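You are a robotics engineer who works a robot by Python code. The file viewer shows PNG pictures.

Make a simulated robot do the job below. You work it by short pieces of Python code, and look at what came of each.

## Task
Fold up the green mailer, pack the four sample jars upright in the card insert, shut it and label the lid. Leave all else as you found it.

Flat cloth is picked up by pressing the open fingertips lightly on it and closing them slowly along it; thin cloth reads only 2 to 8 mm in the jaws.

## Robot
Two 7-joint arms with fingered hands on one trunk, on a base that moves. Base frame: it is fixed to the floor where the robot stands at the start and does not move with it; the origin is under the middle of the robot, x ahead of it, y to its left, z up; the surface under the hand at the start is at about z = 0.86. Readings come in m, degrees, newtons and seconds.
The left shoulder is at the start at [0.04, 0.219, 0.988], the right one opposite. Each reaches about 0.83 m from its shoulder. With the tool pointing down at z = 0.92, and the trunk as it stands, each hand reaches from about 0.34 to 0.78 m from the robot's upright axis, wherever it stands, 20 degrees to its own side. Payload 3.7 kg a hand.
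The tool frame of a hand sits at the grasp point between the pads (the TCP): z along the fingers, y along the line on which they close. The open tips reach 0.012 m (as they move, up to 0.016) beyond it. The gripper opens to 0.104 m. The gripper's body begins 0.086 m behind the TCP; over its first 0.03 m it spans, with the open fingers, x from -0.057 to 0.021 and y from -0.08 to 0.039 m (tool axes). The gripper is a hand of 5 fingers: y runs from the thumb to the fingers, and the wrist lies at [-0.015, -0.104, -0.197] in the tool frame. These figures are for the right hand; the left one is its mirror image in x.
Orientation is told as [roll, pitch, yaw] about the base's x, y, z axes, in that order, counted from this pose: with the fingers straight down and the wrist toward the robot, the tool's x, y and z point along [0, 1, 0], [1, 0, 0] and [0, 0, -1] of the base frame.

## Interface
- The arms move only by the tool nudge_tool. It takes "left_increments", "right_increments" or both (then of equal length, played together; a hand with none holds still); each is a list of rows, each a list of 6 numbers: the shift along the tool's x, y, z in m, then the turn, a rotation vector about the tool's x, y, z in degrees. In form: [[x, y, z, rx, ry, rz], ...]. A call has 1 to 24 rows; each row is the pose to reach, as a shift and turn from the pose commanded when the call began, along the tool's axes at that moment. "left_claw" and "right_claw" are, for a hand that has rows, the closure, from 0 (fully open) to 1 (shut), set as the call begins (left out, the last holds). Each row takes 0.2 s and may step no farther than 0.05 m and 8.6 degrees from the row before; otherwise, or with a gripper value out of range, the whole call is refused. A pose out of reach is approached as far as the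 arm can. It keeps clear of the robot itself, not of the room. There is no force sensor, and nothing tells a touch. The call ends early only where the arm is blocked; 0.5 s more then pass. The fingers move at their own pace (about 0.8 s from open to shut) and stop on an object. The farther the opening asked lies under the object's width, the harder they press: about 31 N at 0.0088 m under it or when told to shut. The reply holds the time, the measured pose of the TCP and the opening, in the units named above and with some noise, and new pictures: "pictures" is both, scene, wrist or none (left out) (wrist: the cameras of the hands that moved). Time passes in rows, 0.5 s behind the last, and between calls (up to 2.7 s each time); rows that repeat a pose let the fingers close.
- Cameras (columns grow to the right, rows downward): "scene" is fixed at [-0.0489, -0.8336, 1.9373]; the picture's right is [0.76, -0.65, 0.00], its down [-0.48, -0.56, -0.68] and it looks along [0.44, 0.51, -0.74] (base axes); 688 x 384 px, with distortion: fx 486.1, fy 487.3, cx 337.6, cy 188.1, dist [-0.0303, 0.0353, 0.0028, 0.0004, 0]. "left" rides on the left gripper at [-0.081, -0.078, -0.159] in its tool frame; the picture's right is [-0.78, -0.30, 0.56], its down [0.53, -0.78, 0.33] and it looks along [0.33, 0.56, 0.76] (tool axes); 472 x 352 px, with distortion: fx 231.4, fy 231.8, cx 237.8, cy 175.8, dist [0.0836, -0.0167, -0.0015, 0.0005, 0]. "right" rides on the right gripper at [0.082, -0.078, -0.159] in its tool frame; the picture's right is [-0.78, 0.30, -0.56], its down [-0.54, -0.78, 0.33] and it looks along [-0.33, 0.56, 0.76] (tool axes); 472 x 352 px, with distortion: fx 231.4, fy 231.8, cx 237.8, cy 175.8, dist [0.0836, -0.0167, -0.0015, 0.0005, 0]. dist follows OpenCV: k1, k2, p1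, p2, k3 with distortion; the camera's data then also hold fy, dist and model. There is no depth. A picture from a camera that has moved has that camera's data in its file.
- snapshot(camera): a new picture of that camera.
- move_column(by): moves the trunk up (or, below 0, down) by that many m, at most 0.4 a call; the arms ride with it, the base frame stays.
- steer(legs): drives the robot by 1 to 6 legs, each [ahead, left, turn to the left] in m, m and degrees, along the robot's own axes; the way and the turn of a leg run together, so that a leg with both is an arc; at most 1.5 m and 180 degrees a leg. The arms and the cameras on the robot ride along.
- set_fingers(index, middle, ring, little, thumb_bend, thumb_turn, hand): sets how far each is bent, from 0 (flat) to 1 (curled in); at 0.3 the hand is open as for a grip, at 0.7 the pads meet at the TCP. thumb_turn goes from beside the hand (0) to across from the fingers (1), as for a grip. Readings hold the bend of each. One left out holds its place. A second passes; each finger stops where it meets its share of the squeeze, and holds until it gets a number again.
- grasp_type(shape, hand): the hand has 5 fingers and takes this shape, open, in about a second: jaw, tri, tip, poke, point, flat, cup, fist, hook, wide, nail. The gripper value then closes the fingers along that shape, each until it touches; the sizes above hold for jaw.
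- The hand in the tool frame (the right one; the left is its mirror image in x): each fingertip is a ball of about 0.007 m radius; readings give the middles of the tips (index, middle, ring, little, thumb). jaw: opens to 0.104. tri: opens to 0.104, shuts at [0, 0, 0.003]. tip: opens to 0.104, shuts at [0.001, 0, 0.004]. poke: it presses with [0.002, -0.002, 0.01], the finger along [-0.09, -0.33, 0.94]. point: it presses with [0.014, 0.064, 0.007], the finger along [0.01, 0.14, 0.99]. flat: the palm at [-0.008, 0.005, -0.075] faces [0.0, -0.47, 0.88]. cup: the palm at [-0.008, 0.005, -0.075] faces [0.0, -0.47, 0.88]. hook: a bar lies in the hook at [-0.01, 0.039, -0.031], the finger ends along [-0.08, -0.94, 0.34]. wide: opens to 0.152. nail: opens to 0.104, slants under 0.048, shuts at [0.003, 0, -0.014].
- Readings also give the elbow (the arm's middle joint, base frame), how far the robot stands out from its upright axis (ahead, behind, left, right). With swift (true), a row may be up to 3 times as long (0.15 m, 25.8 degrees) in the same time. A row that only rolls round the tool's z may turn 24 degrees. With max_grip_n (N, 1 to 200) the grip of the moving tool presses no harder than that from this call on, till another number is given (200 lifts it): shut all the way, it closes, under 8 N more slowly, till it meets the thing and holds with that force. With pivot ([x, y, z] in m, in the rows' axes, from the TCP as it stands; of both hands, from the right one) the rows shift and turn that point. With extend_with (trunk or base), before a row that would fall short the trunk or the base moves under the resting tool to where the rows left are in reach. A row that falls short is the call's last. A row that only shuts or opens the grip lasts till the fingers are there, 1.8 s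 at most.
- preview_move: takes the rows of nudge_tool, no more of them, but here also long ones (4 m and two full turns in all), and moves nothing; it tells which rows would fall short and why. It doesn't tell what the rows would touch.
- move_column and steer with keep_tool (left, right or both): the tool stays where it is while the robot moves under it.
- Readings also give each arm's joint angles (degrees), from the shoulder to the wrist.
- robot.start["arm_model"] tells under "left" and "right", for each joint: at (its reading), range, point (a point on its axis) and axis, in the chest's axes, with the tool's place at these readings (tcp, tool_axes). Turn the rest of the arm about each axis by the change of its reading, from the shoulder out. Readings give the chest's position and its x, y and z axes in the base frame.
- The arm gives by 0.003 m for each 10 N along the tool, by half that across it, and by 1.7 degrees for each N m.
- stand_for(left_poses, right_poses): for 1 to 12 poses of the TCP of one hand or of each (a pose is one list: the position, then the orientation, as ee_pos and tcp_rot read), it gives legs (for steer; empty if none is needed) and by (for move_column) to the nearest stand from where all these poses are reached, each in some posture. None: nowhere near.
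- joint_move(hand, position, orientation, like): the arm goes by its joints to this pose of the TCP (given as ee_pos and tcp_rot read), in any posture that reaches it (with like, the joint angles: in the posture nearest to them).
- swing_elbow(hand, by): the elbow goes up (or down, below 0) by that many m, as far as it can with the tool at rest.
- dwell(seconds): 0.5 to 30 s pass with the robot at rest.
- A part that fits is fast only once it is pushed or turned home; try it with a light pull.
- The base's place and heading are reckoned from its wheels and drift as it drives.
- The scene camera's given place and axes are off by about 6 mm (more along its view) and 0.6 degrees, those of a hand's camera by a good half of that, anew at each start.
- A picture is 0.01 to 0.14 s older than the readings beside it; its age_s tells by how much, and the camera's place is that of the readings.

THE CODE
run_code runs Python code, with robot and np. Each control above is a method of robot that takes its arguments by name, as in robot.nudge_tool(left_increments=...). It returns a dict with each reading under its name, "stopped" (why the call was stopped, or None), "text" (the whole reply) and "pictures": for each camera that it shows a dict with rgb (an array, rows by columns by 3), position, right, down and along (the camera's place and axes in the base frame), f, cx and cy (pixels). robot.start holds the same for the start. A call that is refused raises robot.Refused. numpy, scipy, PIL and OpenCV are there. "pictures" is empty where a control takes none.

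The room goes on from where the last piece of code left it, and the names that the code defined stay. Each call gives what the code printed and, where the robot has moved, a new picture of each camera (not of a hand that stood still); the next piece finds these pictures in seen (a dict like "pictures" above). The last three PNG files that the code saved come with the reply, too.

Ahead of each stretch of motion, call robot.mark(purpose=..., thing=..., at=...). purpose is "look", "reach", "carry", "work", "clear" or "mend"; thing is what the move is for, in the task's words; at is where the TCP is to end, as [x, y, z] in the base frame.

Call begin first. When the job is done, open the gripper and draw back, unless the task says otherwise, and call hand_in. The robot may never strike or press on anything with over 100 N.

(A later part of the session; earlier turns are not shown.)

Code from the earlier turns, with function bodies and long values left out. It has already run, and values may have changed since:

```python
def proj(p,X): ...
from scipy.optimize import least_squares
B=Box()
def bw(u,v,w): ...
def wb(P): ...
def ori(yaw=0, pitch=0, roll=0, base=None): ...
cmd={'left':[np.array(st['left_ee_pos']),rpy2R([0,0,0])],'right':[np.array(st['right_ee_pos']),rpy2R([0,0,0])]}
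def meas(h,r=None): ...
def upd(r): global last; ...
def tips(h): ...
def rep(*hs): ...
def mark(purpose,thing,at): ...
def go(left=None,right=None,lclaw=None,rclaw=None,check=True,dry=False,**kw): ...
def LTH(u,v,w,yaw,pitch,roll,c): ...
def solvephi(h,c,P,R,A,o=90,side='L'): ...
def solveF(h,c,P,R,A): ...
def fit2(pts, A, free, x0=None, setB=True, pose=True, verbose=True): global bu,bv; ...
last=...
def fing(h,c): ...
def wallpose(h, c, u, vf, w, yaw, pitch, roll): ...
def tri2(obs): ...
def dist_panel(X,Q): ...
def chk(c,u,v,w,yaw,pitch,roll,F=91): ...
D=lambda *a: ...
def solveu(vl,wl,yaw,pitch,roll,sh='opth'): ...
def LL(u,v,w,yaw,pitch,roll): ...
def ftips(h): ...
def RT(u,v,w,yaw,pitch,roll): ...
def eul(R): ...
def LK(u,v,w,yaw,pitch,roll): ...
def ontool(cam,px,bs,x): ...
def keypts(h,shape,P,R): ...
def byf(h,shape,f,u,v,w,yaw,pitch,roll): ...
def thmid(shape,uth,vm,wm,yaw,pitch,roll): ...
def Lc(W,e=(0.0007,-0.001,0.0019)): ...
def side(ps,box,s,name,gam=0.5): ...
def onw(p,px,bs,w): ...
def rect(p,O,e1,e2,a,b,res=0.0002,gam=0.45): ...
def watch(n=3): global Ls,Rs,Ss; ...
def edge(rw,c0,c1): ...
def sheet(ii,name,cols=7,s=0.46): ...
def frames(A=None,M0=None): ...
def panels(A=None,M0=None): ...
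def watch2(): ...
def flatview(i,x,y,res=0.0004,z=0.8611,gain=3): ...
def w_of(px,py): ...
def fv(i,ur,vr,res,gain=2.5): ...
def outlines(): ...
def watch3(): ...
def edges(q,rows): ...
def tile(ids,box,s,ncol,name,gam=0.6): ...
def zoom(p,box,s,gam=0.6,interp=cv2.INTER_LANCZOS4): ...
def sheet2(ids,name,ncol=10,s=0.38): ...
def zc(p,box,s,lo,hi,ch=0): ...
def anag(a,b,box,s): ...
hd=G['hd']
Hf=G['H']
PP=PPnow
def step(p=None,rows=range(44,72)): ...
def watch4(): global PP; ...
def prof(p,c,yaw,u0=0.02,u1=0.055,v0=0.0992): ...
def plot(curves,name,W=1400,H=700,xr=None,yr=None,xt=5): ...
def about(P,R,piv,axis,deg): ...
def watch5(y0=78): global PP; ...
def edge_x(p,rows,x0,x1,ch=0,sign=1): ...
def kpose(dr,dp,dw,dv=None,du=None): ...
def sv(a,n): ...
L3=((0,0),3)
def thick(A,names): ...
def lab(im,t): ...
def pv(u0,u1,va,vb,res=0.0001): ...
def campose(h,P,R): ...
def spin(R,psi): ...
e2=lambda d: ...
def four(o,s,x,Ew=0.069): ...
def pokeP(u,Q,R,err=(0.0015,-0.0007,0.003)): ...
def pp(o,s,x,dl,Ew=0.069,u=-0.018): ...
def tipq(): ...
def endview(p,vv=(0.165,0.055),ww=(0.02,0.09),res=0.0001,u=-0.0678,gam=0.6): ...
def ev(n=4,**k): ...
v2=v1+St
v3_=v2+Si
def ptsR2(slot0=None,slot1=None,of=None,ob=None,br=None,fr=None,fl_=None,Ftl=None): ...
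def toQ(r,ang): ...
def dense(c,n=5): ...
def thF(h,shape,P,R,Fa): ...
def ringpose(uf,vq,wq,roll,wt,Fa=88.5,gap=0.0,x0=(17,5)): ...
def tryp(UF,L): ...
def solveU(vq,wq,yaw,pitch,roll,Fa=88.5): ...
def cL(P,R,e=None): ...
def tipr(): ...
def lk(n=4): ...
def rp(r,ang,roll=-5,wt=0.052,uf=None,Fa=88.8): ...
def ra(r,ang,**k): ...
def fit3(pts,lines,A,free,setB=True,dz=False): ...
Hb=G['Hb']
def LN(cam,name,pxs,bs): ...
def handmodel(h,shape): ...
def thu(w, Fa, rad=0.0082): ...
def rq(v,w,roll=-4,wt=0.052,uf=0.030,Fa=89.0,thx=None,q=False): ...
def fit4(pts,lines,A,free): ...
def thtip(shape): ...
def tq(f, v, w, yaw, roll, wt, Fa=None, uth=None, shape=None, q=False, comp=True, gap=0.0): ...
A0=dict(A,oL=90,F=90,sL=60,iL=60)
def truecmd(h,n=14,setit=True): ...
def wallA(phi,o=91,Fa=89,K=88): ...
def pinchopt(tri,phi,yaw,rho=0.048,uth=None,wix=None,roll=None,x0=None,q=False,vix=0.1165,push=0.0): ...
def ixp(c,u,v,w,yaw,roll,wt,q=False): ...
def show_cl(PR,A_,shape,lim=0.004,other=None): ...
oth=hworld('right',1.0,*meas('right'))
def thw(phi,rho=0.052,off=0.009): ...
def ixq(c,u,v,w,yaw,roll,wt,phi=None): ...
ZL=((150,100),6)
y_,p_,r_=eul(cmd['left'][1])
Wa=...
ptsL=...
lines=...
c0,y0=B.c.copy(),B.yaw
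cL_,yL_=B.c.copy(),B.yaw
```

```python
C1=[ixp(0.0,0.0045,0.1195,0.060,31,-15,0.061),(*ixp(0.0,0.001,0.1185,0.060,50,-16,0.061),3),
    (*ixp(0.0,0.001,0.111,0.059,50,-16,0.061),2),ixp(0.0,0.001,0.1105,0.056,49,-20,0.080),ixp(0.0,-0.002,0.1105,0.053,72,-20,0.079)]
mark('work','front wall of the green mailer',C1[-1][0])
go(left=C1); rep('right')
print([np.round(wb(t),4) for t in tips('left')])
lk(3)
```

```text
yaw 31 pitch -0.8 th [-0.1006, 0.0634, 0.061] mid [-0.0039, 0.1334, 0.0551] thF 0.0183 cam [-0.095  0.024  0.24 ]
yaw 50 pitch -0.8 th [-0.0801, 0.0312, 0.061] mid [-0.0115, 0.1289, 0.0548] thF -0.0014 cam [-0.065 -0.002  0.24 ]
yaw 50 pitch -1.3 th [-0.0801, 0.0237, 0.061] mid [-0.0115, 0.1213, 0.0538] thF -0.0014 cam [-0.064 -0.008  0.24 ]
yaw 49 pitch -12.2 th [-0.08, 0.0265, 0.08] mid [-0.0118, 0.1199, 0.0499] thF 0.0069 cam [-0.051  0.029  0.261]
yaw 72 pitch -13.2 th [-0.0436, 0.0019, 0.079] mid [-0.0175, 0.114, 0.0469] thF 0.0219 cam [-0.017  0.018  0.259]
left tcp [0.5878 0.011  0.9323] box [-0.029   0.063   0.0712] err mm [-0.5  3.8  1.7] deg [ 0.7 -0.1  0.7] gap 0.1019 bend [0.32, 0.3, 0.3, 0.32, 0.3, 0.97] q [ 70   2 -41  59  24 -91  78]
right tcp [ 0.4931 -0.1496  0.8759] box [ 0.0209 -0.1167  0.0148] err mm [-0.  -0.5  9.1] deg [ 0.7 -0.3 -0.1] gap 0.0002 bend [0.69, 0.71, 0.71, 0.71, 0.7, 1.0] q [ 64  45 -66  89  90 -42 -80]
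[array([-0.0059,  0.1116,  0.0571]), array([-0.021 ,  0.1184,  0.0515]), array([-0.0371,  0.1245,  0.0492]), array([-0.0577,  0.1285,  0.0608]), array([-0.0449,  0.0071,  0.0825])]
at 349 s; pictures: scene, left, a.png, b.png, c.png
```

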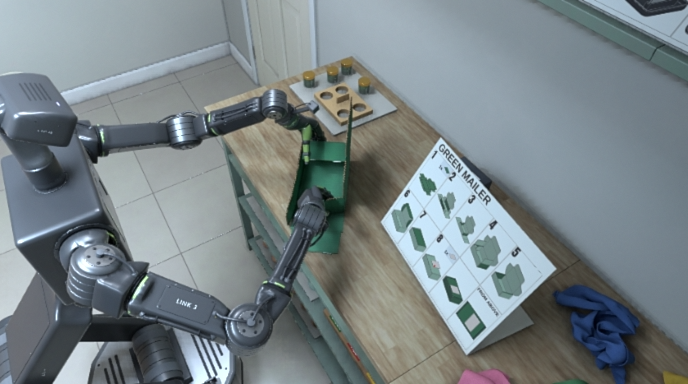

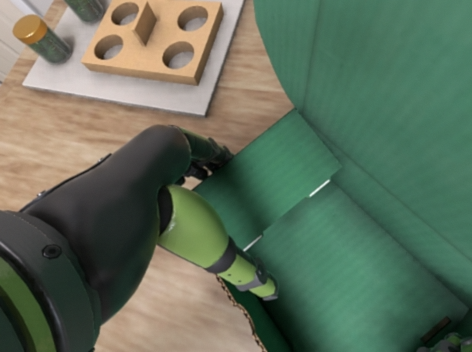

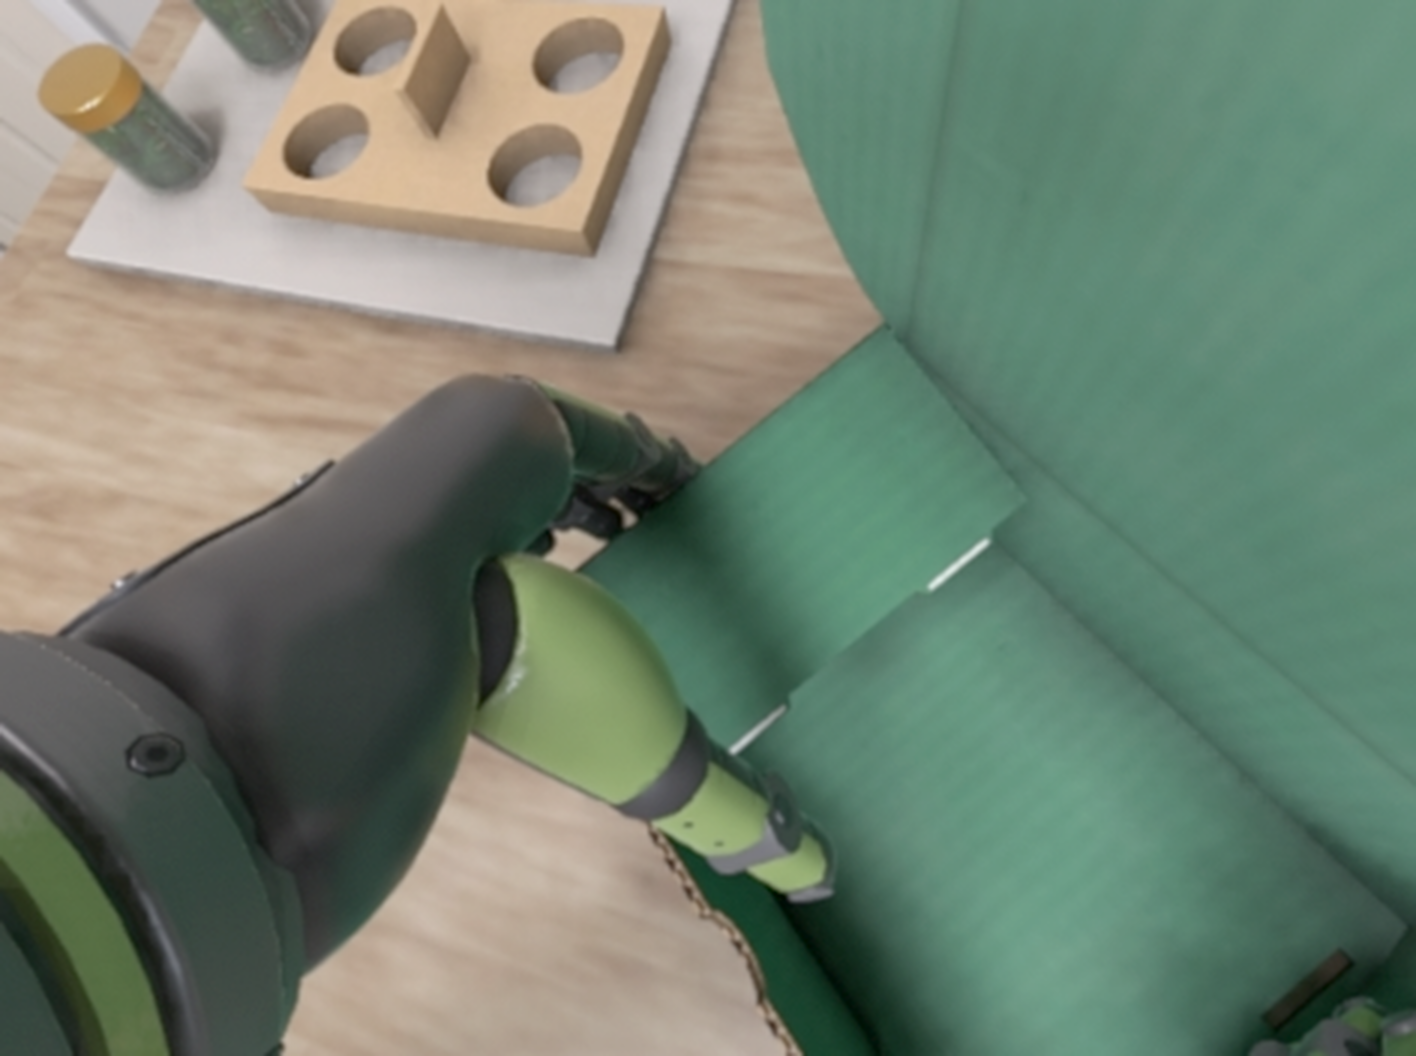

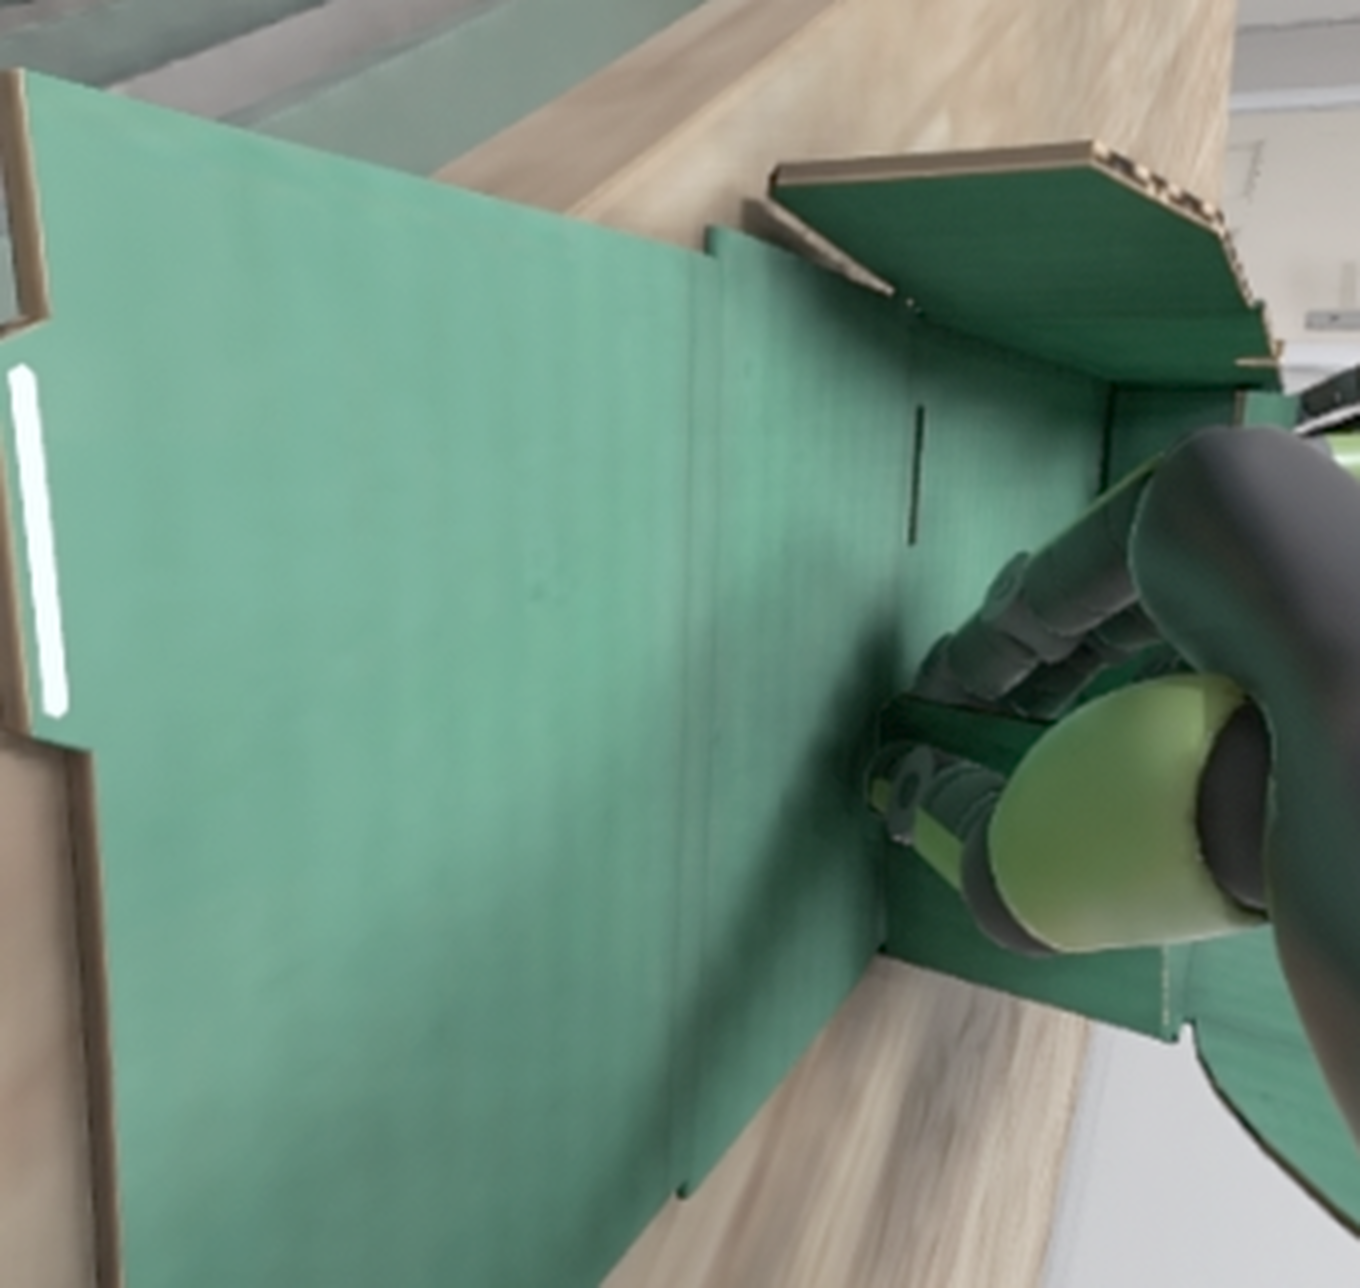

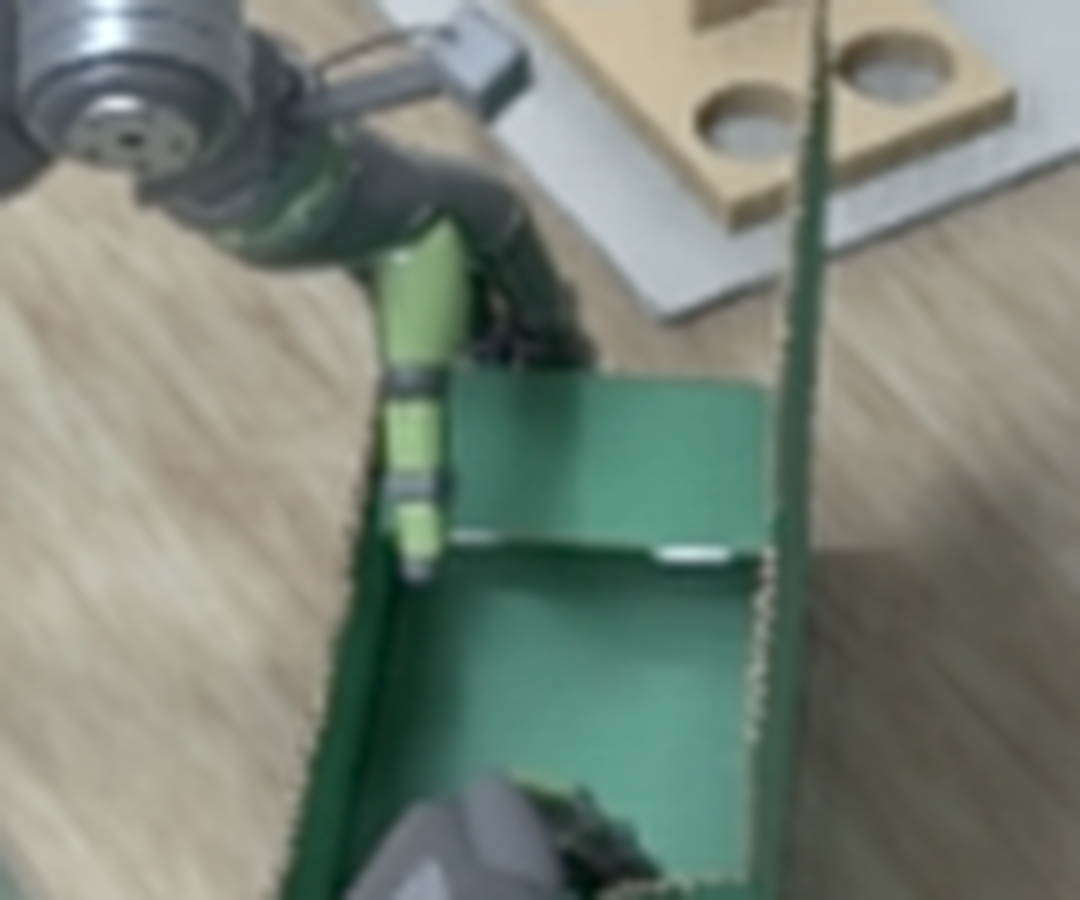

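```python
mark('work','inner left wall of the green mailer',cmd['left'][0])
r=upd(robot.nudge_tool(left_increments=[[0,0,0,0,0,0]],left_claw=1.0,max_grip_n=15)); print(r['clock'],r['stopped']); rep()
print([np.round(wb(t),4) for t in tips('left')],last['left_fingertips'])
lk(3)
```

```text
353.9 None
left tcp [0.5884 0.0089 0.9335] box [-0.0271  0.0619  0.0724] err mm [1.4 2.7 2.9] deg [ 0.5 -0.2  0.3] gap 0.0699 bend [0.29, 0.32, 0.36, 0.35, 0.58, 1.0] q [ 70   2 -41  59  24 -91  77]
right tcp [ 0.4931 -0.1497  0.8759] box [ 0.021  -0.1167  0.0148] err mm [ 0.  -0.6  9.1] deg [ 0.7 -0.3 -0.1] gap 0.0002 bend [0.69, 0.71, 0.71, 0.71, 0.7, 1.0] q [ 64  45 -66  89  90 -42 -80]
[array([-0.0038,  0.1152,  0.0584]), array([-0.0193,  0.1172,  0.0523]), array([-0.0362,  0.1164,  0.0517]), array([-0.0542,  0.1245,  0.0626]), array([-0.0319,  0.0426,  0.0761])] [[-0.0053, 0.0595, 0.003], [0.0114, 0.0581, 0.004], [0.027, 0.0524, 0.0003], [0.0416, 0.0522, -0.0169], [-0.001, -0.0202, 0.0011]]
at 356 s; pictures: scene, left, a.png, b.png, c.png
```

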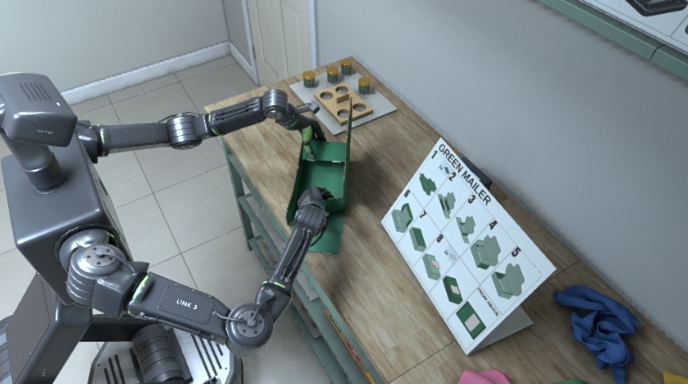

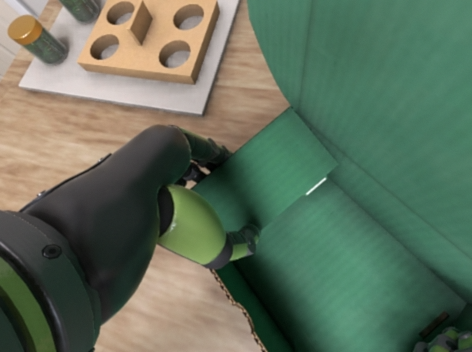

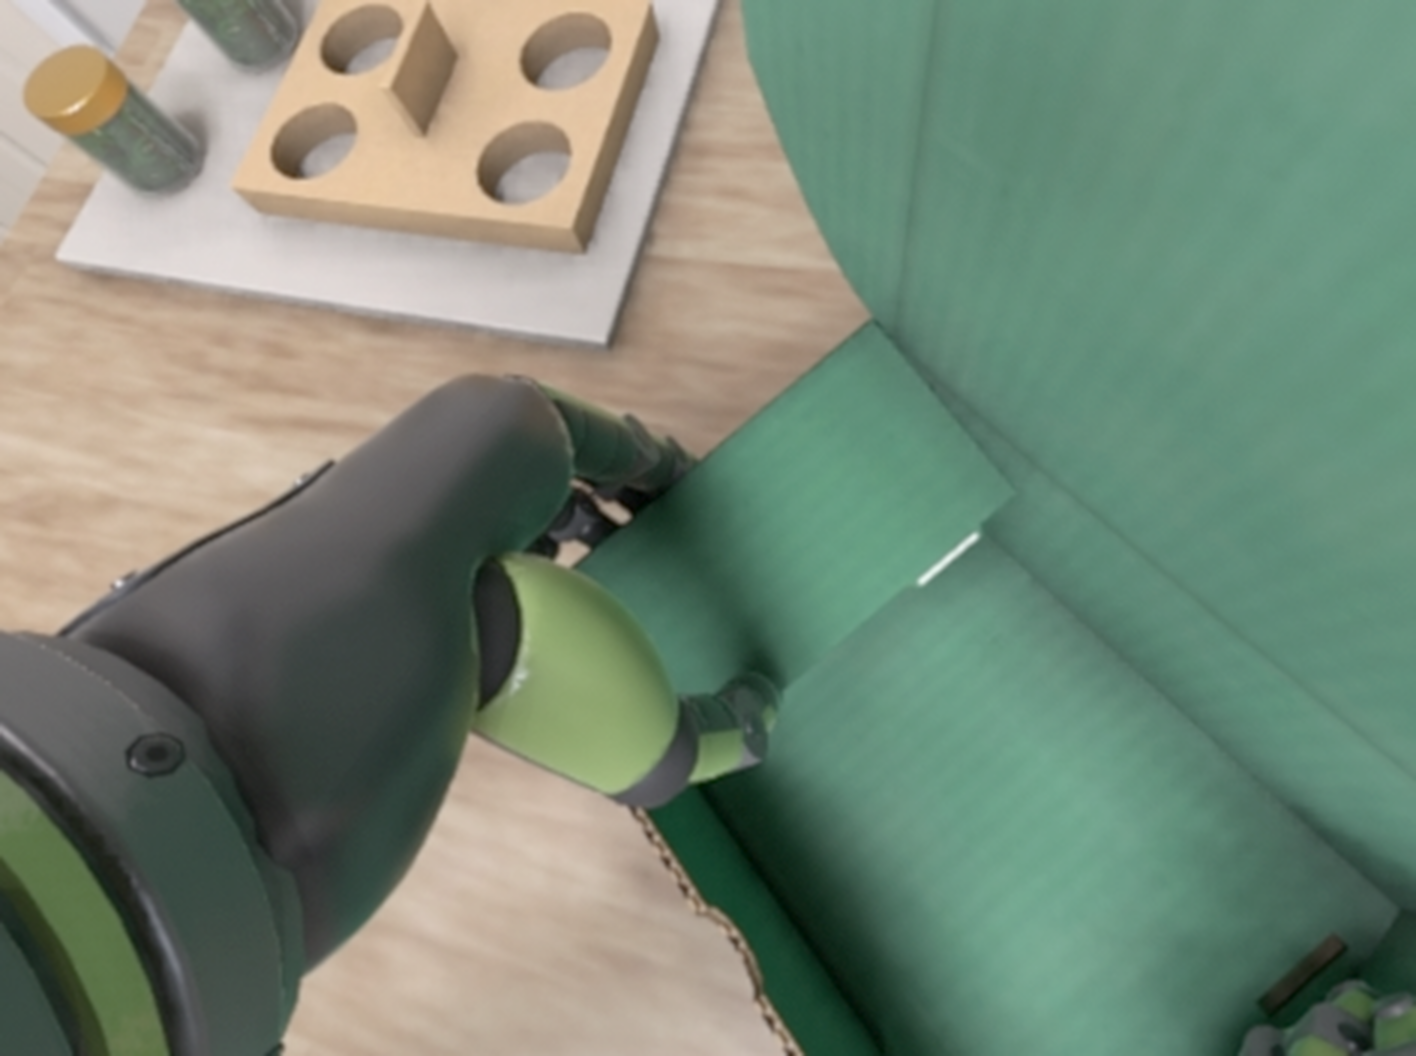

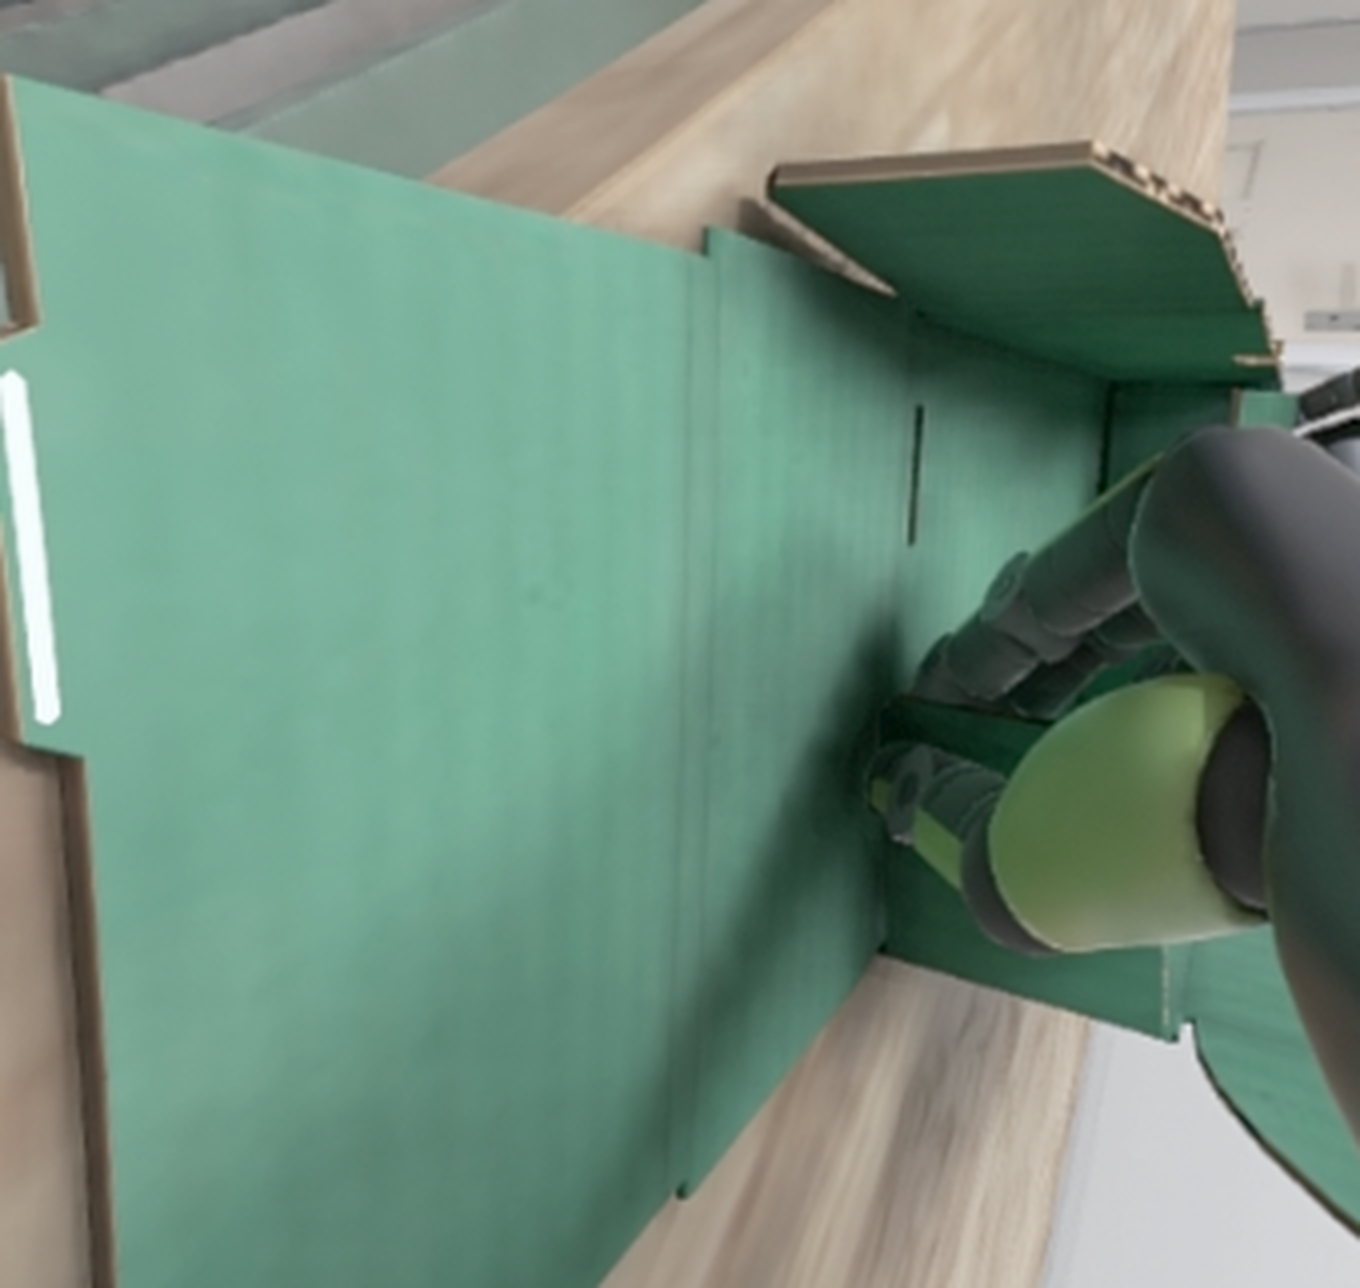

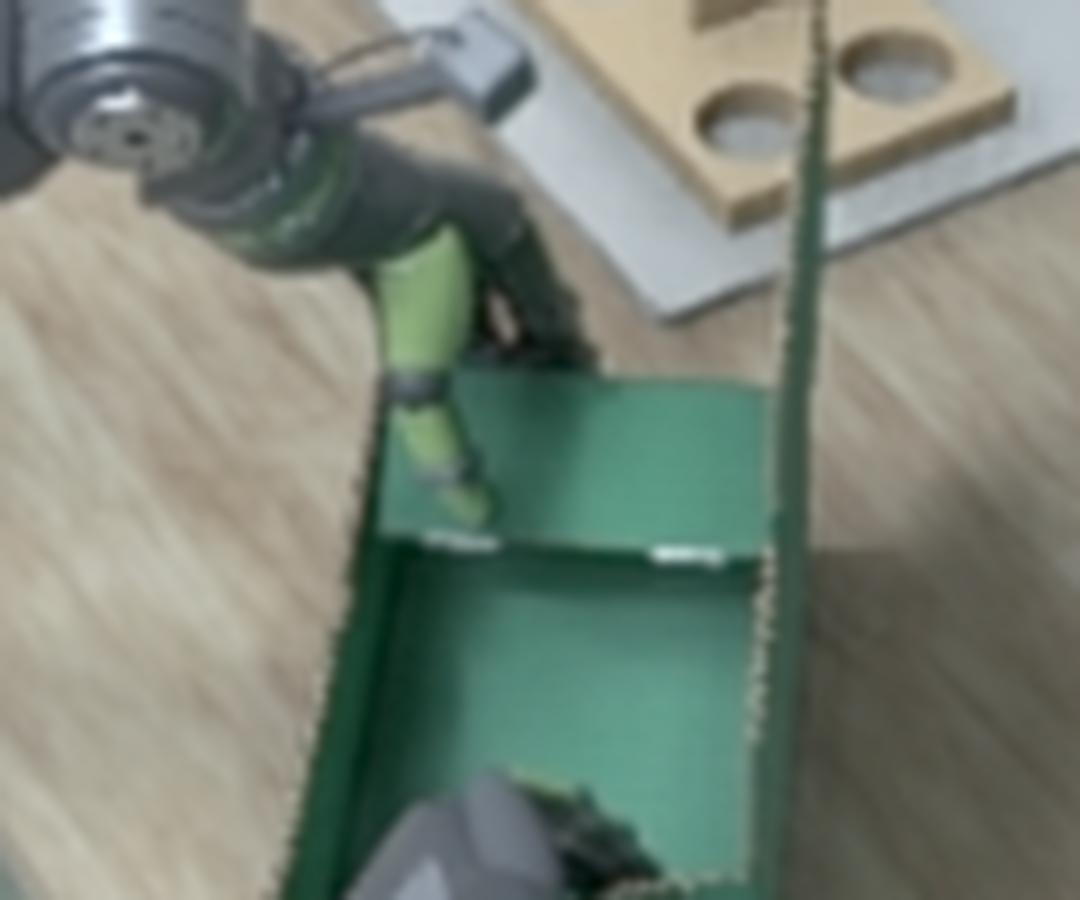

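```python
lk(3)
Pm,Rm=meas('left')
for y in (-0.02,-0.014,-0.008,0.0,0.006):
    X=Pm+Rm@np.array([-0.001,y,0.002]); print(y,np.round((proj(PP['left'],X)-[200,170])*8),np.round(wb(X),4))
sv(zoom(PP['left'],(200,170,340,290),8,0.5),'b.png')
ptsL=[('left','iL',0.0652,v3_,-0.003,(1016,491),L3),('left','iL',0.0678,v2,-0.003,(875,323),L3),('left','iL',0.023,v3_,-0.003,(912,586),L3),
      ('left','lid',hd+Hb,0.0965,0,(900,355),L3),('left','F',-hd-Hf,0.011,-0.0015,(701,908),L3),('left','F',-hd-Hf,-0.011,-0.0015,(754,984),L3),
      ('left','base',0.053,-0.101,0,(1341,941),L3),('left','base',0.023,-0.101,0,(1266,1008),L3),('left','base',hd-0.0015,-0.1022,0,(1397,908),L3)]
lines=[LN('left','Kbot',[(1000,545),(1300,815)],L3),LN('left','Ktop',[(1050,490),(1400,768)],L3),LN('left','Ftop',[(645,820),(795,1050)],L3),LN('left','Fbot_in',[(710,800),(880,1040)],L3),LN('left','flapL',[(935,20),(910,250)],L3),
       ('left','iL',(-0.06,v2,-0.003),(0.06,v2,-0.003),[(590,560),(800,382)],L3)]
c0,y0=B.c.copy(),B.yaw
A2=fit4(ptsL,lines,dict(A0,sL=45,oL=91,F=90),['F','K','oL','iL']); cL_,yL_=B.c.copy(),B.yaw; B.c,B.yaw=c0.copy(),y0; print(wb(cL_))
```

```text
-0.02 [410. 476.] [-0.0316  0.0425  0.0753]
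-0.014 [391. 422.] [-0.0298  0.0481  0.074 ]
-0.008 [372. 369.] [-0.028   0.0537  0.0726]
0.0 [348. 302.] [-0.0257  0.0611  0.0709]
0.006 [331. 254.] [-0.0239  0.0667  0.0696]
d [-1.2  0.8] -0.2 dz 0.6 {'F': 86.4, 'K': 91.8, 'oL': 88.7, 'iL': 61.9} res [0.9 1.3 1.7 2.9 0.7 4.  1.  1.  1.8] [-0.1  1.2 -0.6  2.6 -0.2  0.5 -0.9  0.1 -0.7  1.   0.9 -1. ] B [ 0.5614 -0.0528  0.8617] -46.27
[-0.00142259 -0.00035758  0.        ]
at 359 s; pictures: a.png, c.png, b.png
```

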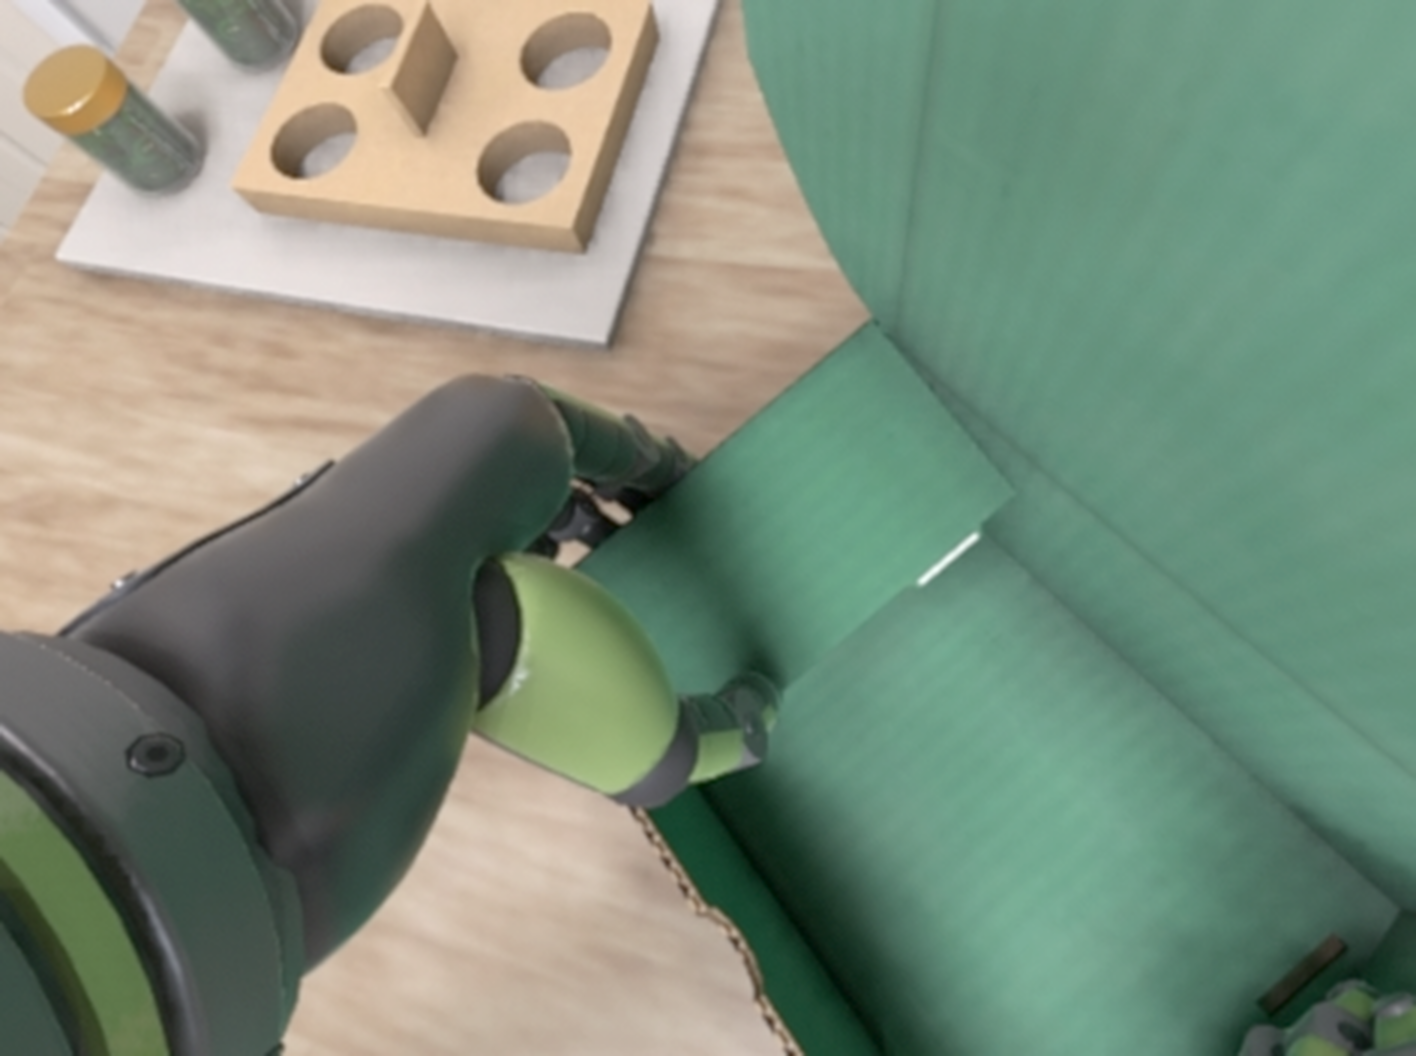

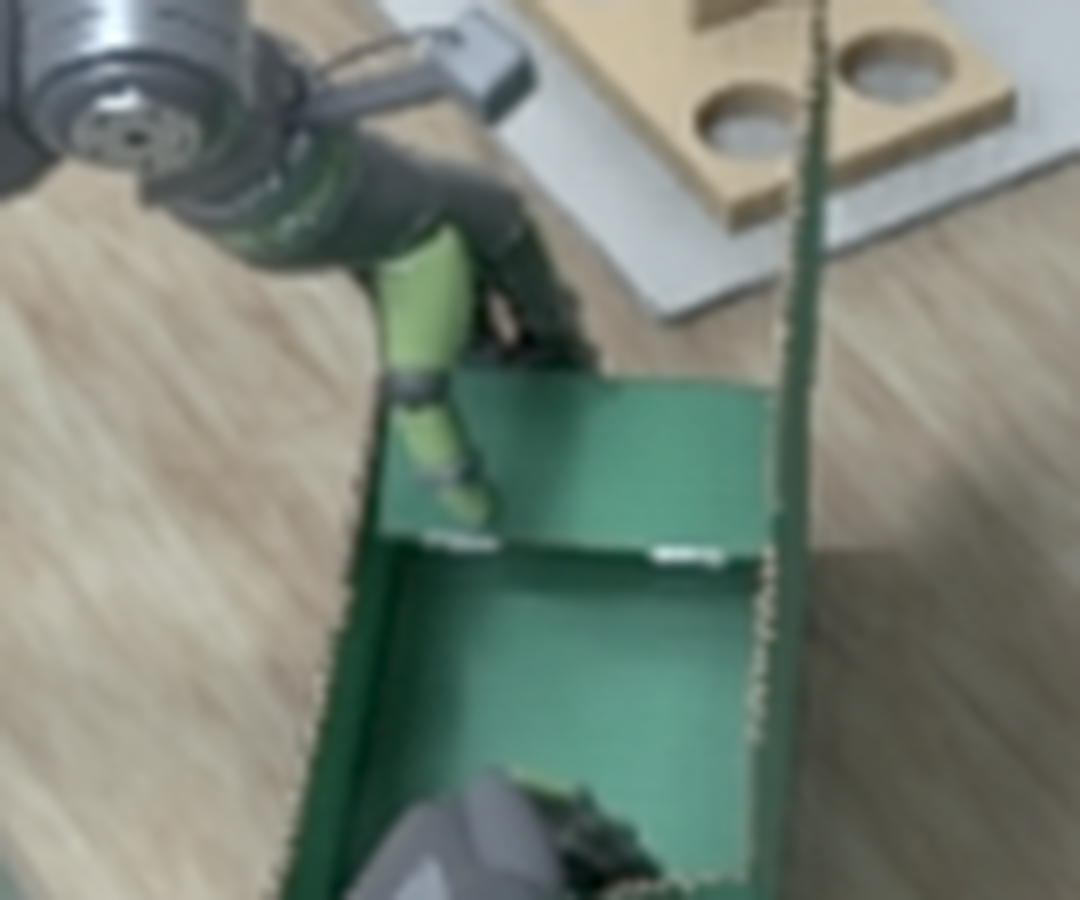

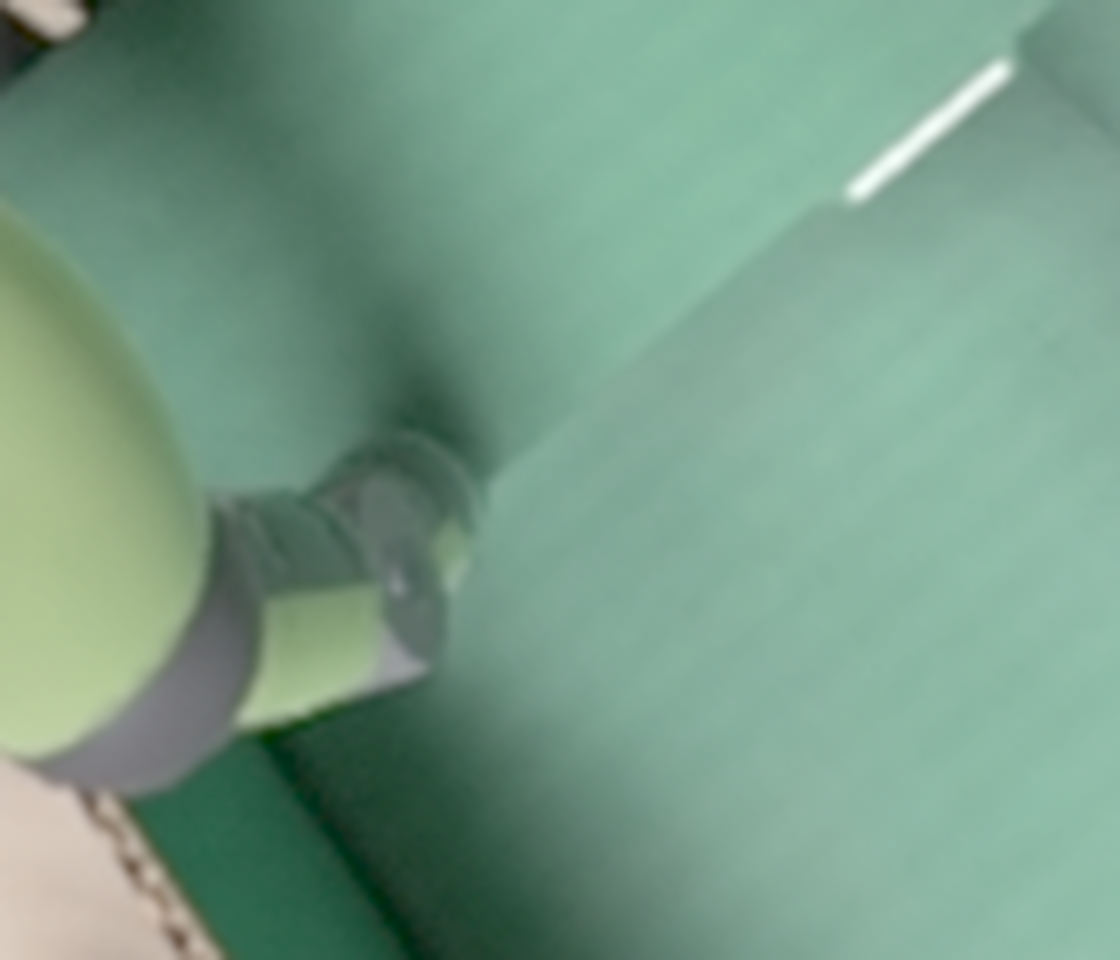

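```python
def bytip(TI,u,v,w,yaw,roll,TT=None,wt=None,pitch=None,q=False):
    TI=np.array(TI)
    def mk(p):
        R=ori(yaw,p,roll); return bw(u,v,w)-R@TI,R
    if pitch is None: pitch=least_squares(lambda p:[(wb(mk(p[0])[0]+mk(p[0])[1]@np.array(TT))[2]-wt)*1000],[0.0]).x[0]
    P,R=mk(pitch)
    if not q: print('yaw',yaw,'pitch %.1f'%pitch,'tips',[np.round(wb(P+R@np.array(t)),4).tolist() for t in last['left_fingertips']])
    return cL(P,R)
T=np.array(last['left_fingertips'])
Wa=[bytip(T[0],-0.002,0.112,0.057,61,-16,T[4],0.066),(*bytip(T[0],-0.002,0.113,0.055,60,-14,T[4],0.051),3)]
mark('work','inner left wall of the green mailer',Wa[-1][0])
go(left=Wa,max_grip_n=22); rep('right')
print([np.round(wb(t),4) for t in tips('left')],last['left_fingertips'])
lk(3)
```

```text
yaw 61 pitch -6.0 tips [[-0.002, 0.112, 0.057], [-0.0168, 0.1179, 0.0516], [-0.0336, 0.1207, 0.0515], [-0.0494, 0.1307, 0.0639], [-0.0445, 0.045, 0.066]]
yaw 60 pitch 3.5 tips [[-0.002, 0.113, 0.055], [-0.0164, 0.12, 0.0499], [-0.0331, 0.1231, 0.0494], [-0.0495, 0.1314, 0.0625], [-0.0458, 0.0464, 0.051]]
left tcp [0.5852 0.0197 0.9175] box [-0.0371  0.0671  0.0564] err mm [1.7 2.2 2.9] deg [ 0.1 -0.7  0.7] gap 0.0693 bend [0.3, 0.32, 0.36, 0.35, 0.58, 1.0] q [ 65   8 -50  72  18 -85  71]
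right tcp [ 0.4931 -0.1496  0.8761] box [ 0.0209 -0.1167  0.015 ] err mm [-0.  -0.5  9.3] deg [ 0.7 -0.3 -0.1] gap 0.0002 bend [0.69, 0.71, 0.71, 0.71, 0.7, 1.0] q [ 64  45 -66  89  90 -42 -80]
[array([-0.0029,  0.1162,  0.0589]), array([-0.0178,  0.1215,  0.0545]), array([-0.0341,  0.1259,  0.0529]), array([-0.0507,  0.134 ,  0.0659]), array([-0.0458,  0.049 ,  0.0542])] [[-0.0053, 0.0595, 0.003], [0.0108, 0.0566, 0.0032], [0.027, 0.0524, 0.0003], [0.0416, 0.0522, -0.0169], [-0.001, -0.0202, 0.0011]]
at 361 s; pictures: scene, left, a.png, b.png, c.png
```

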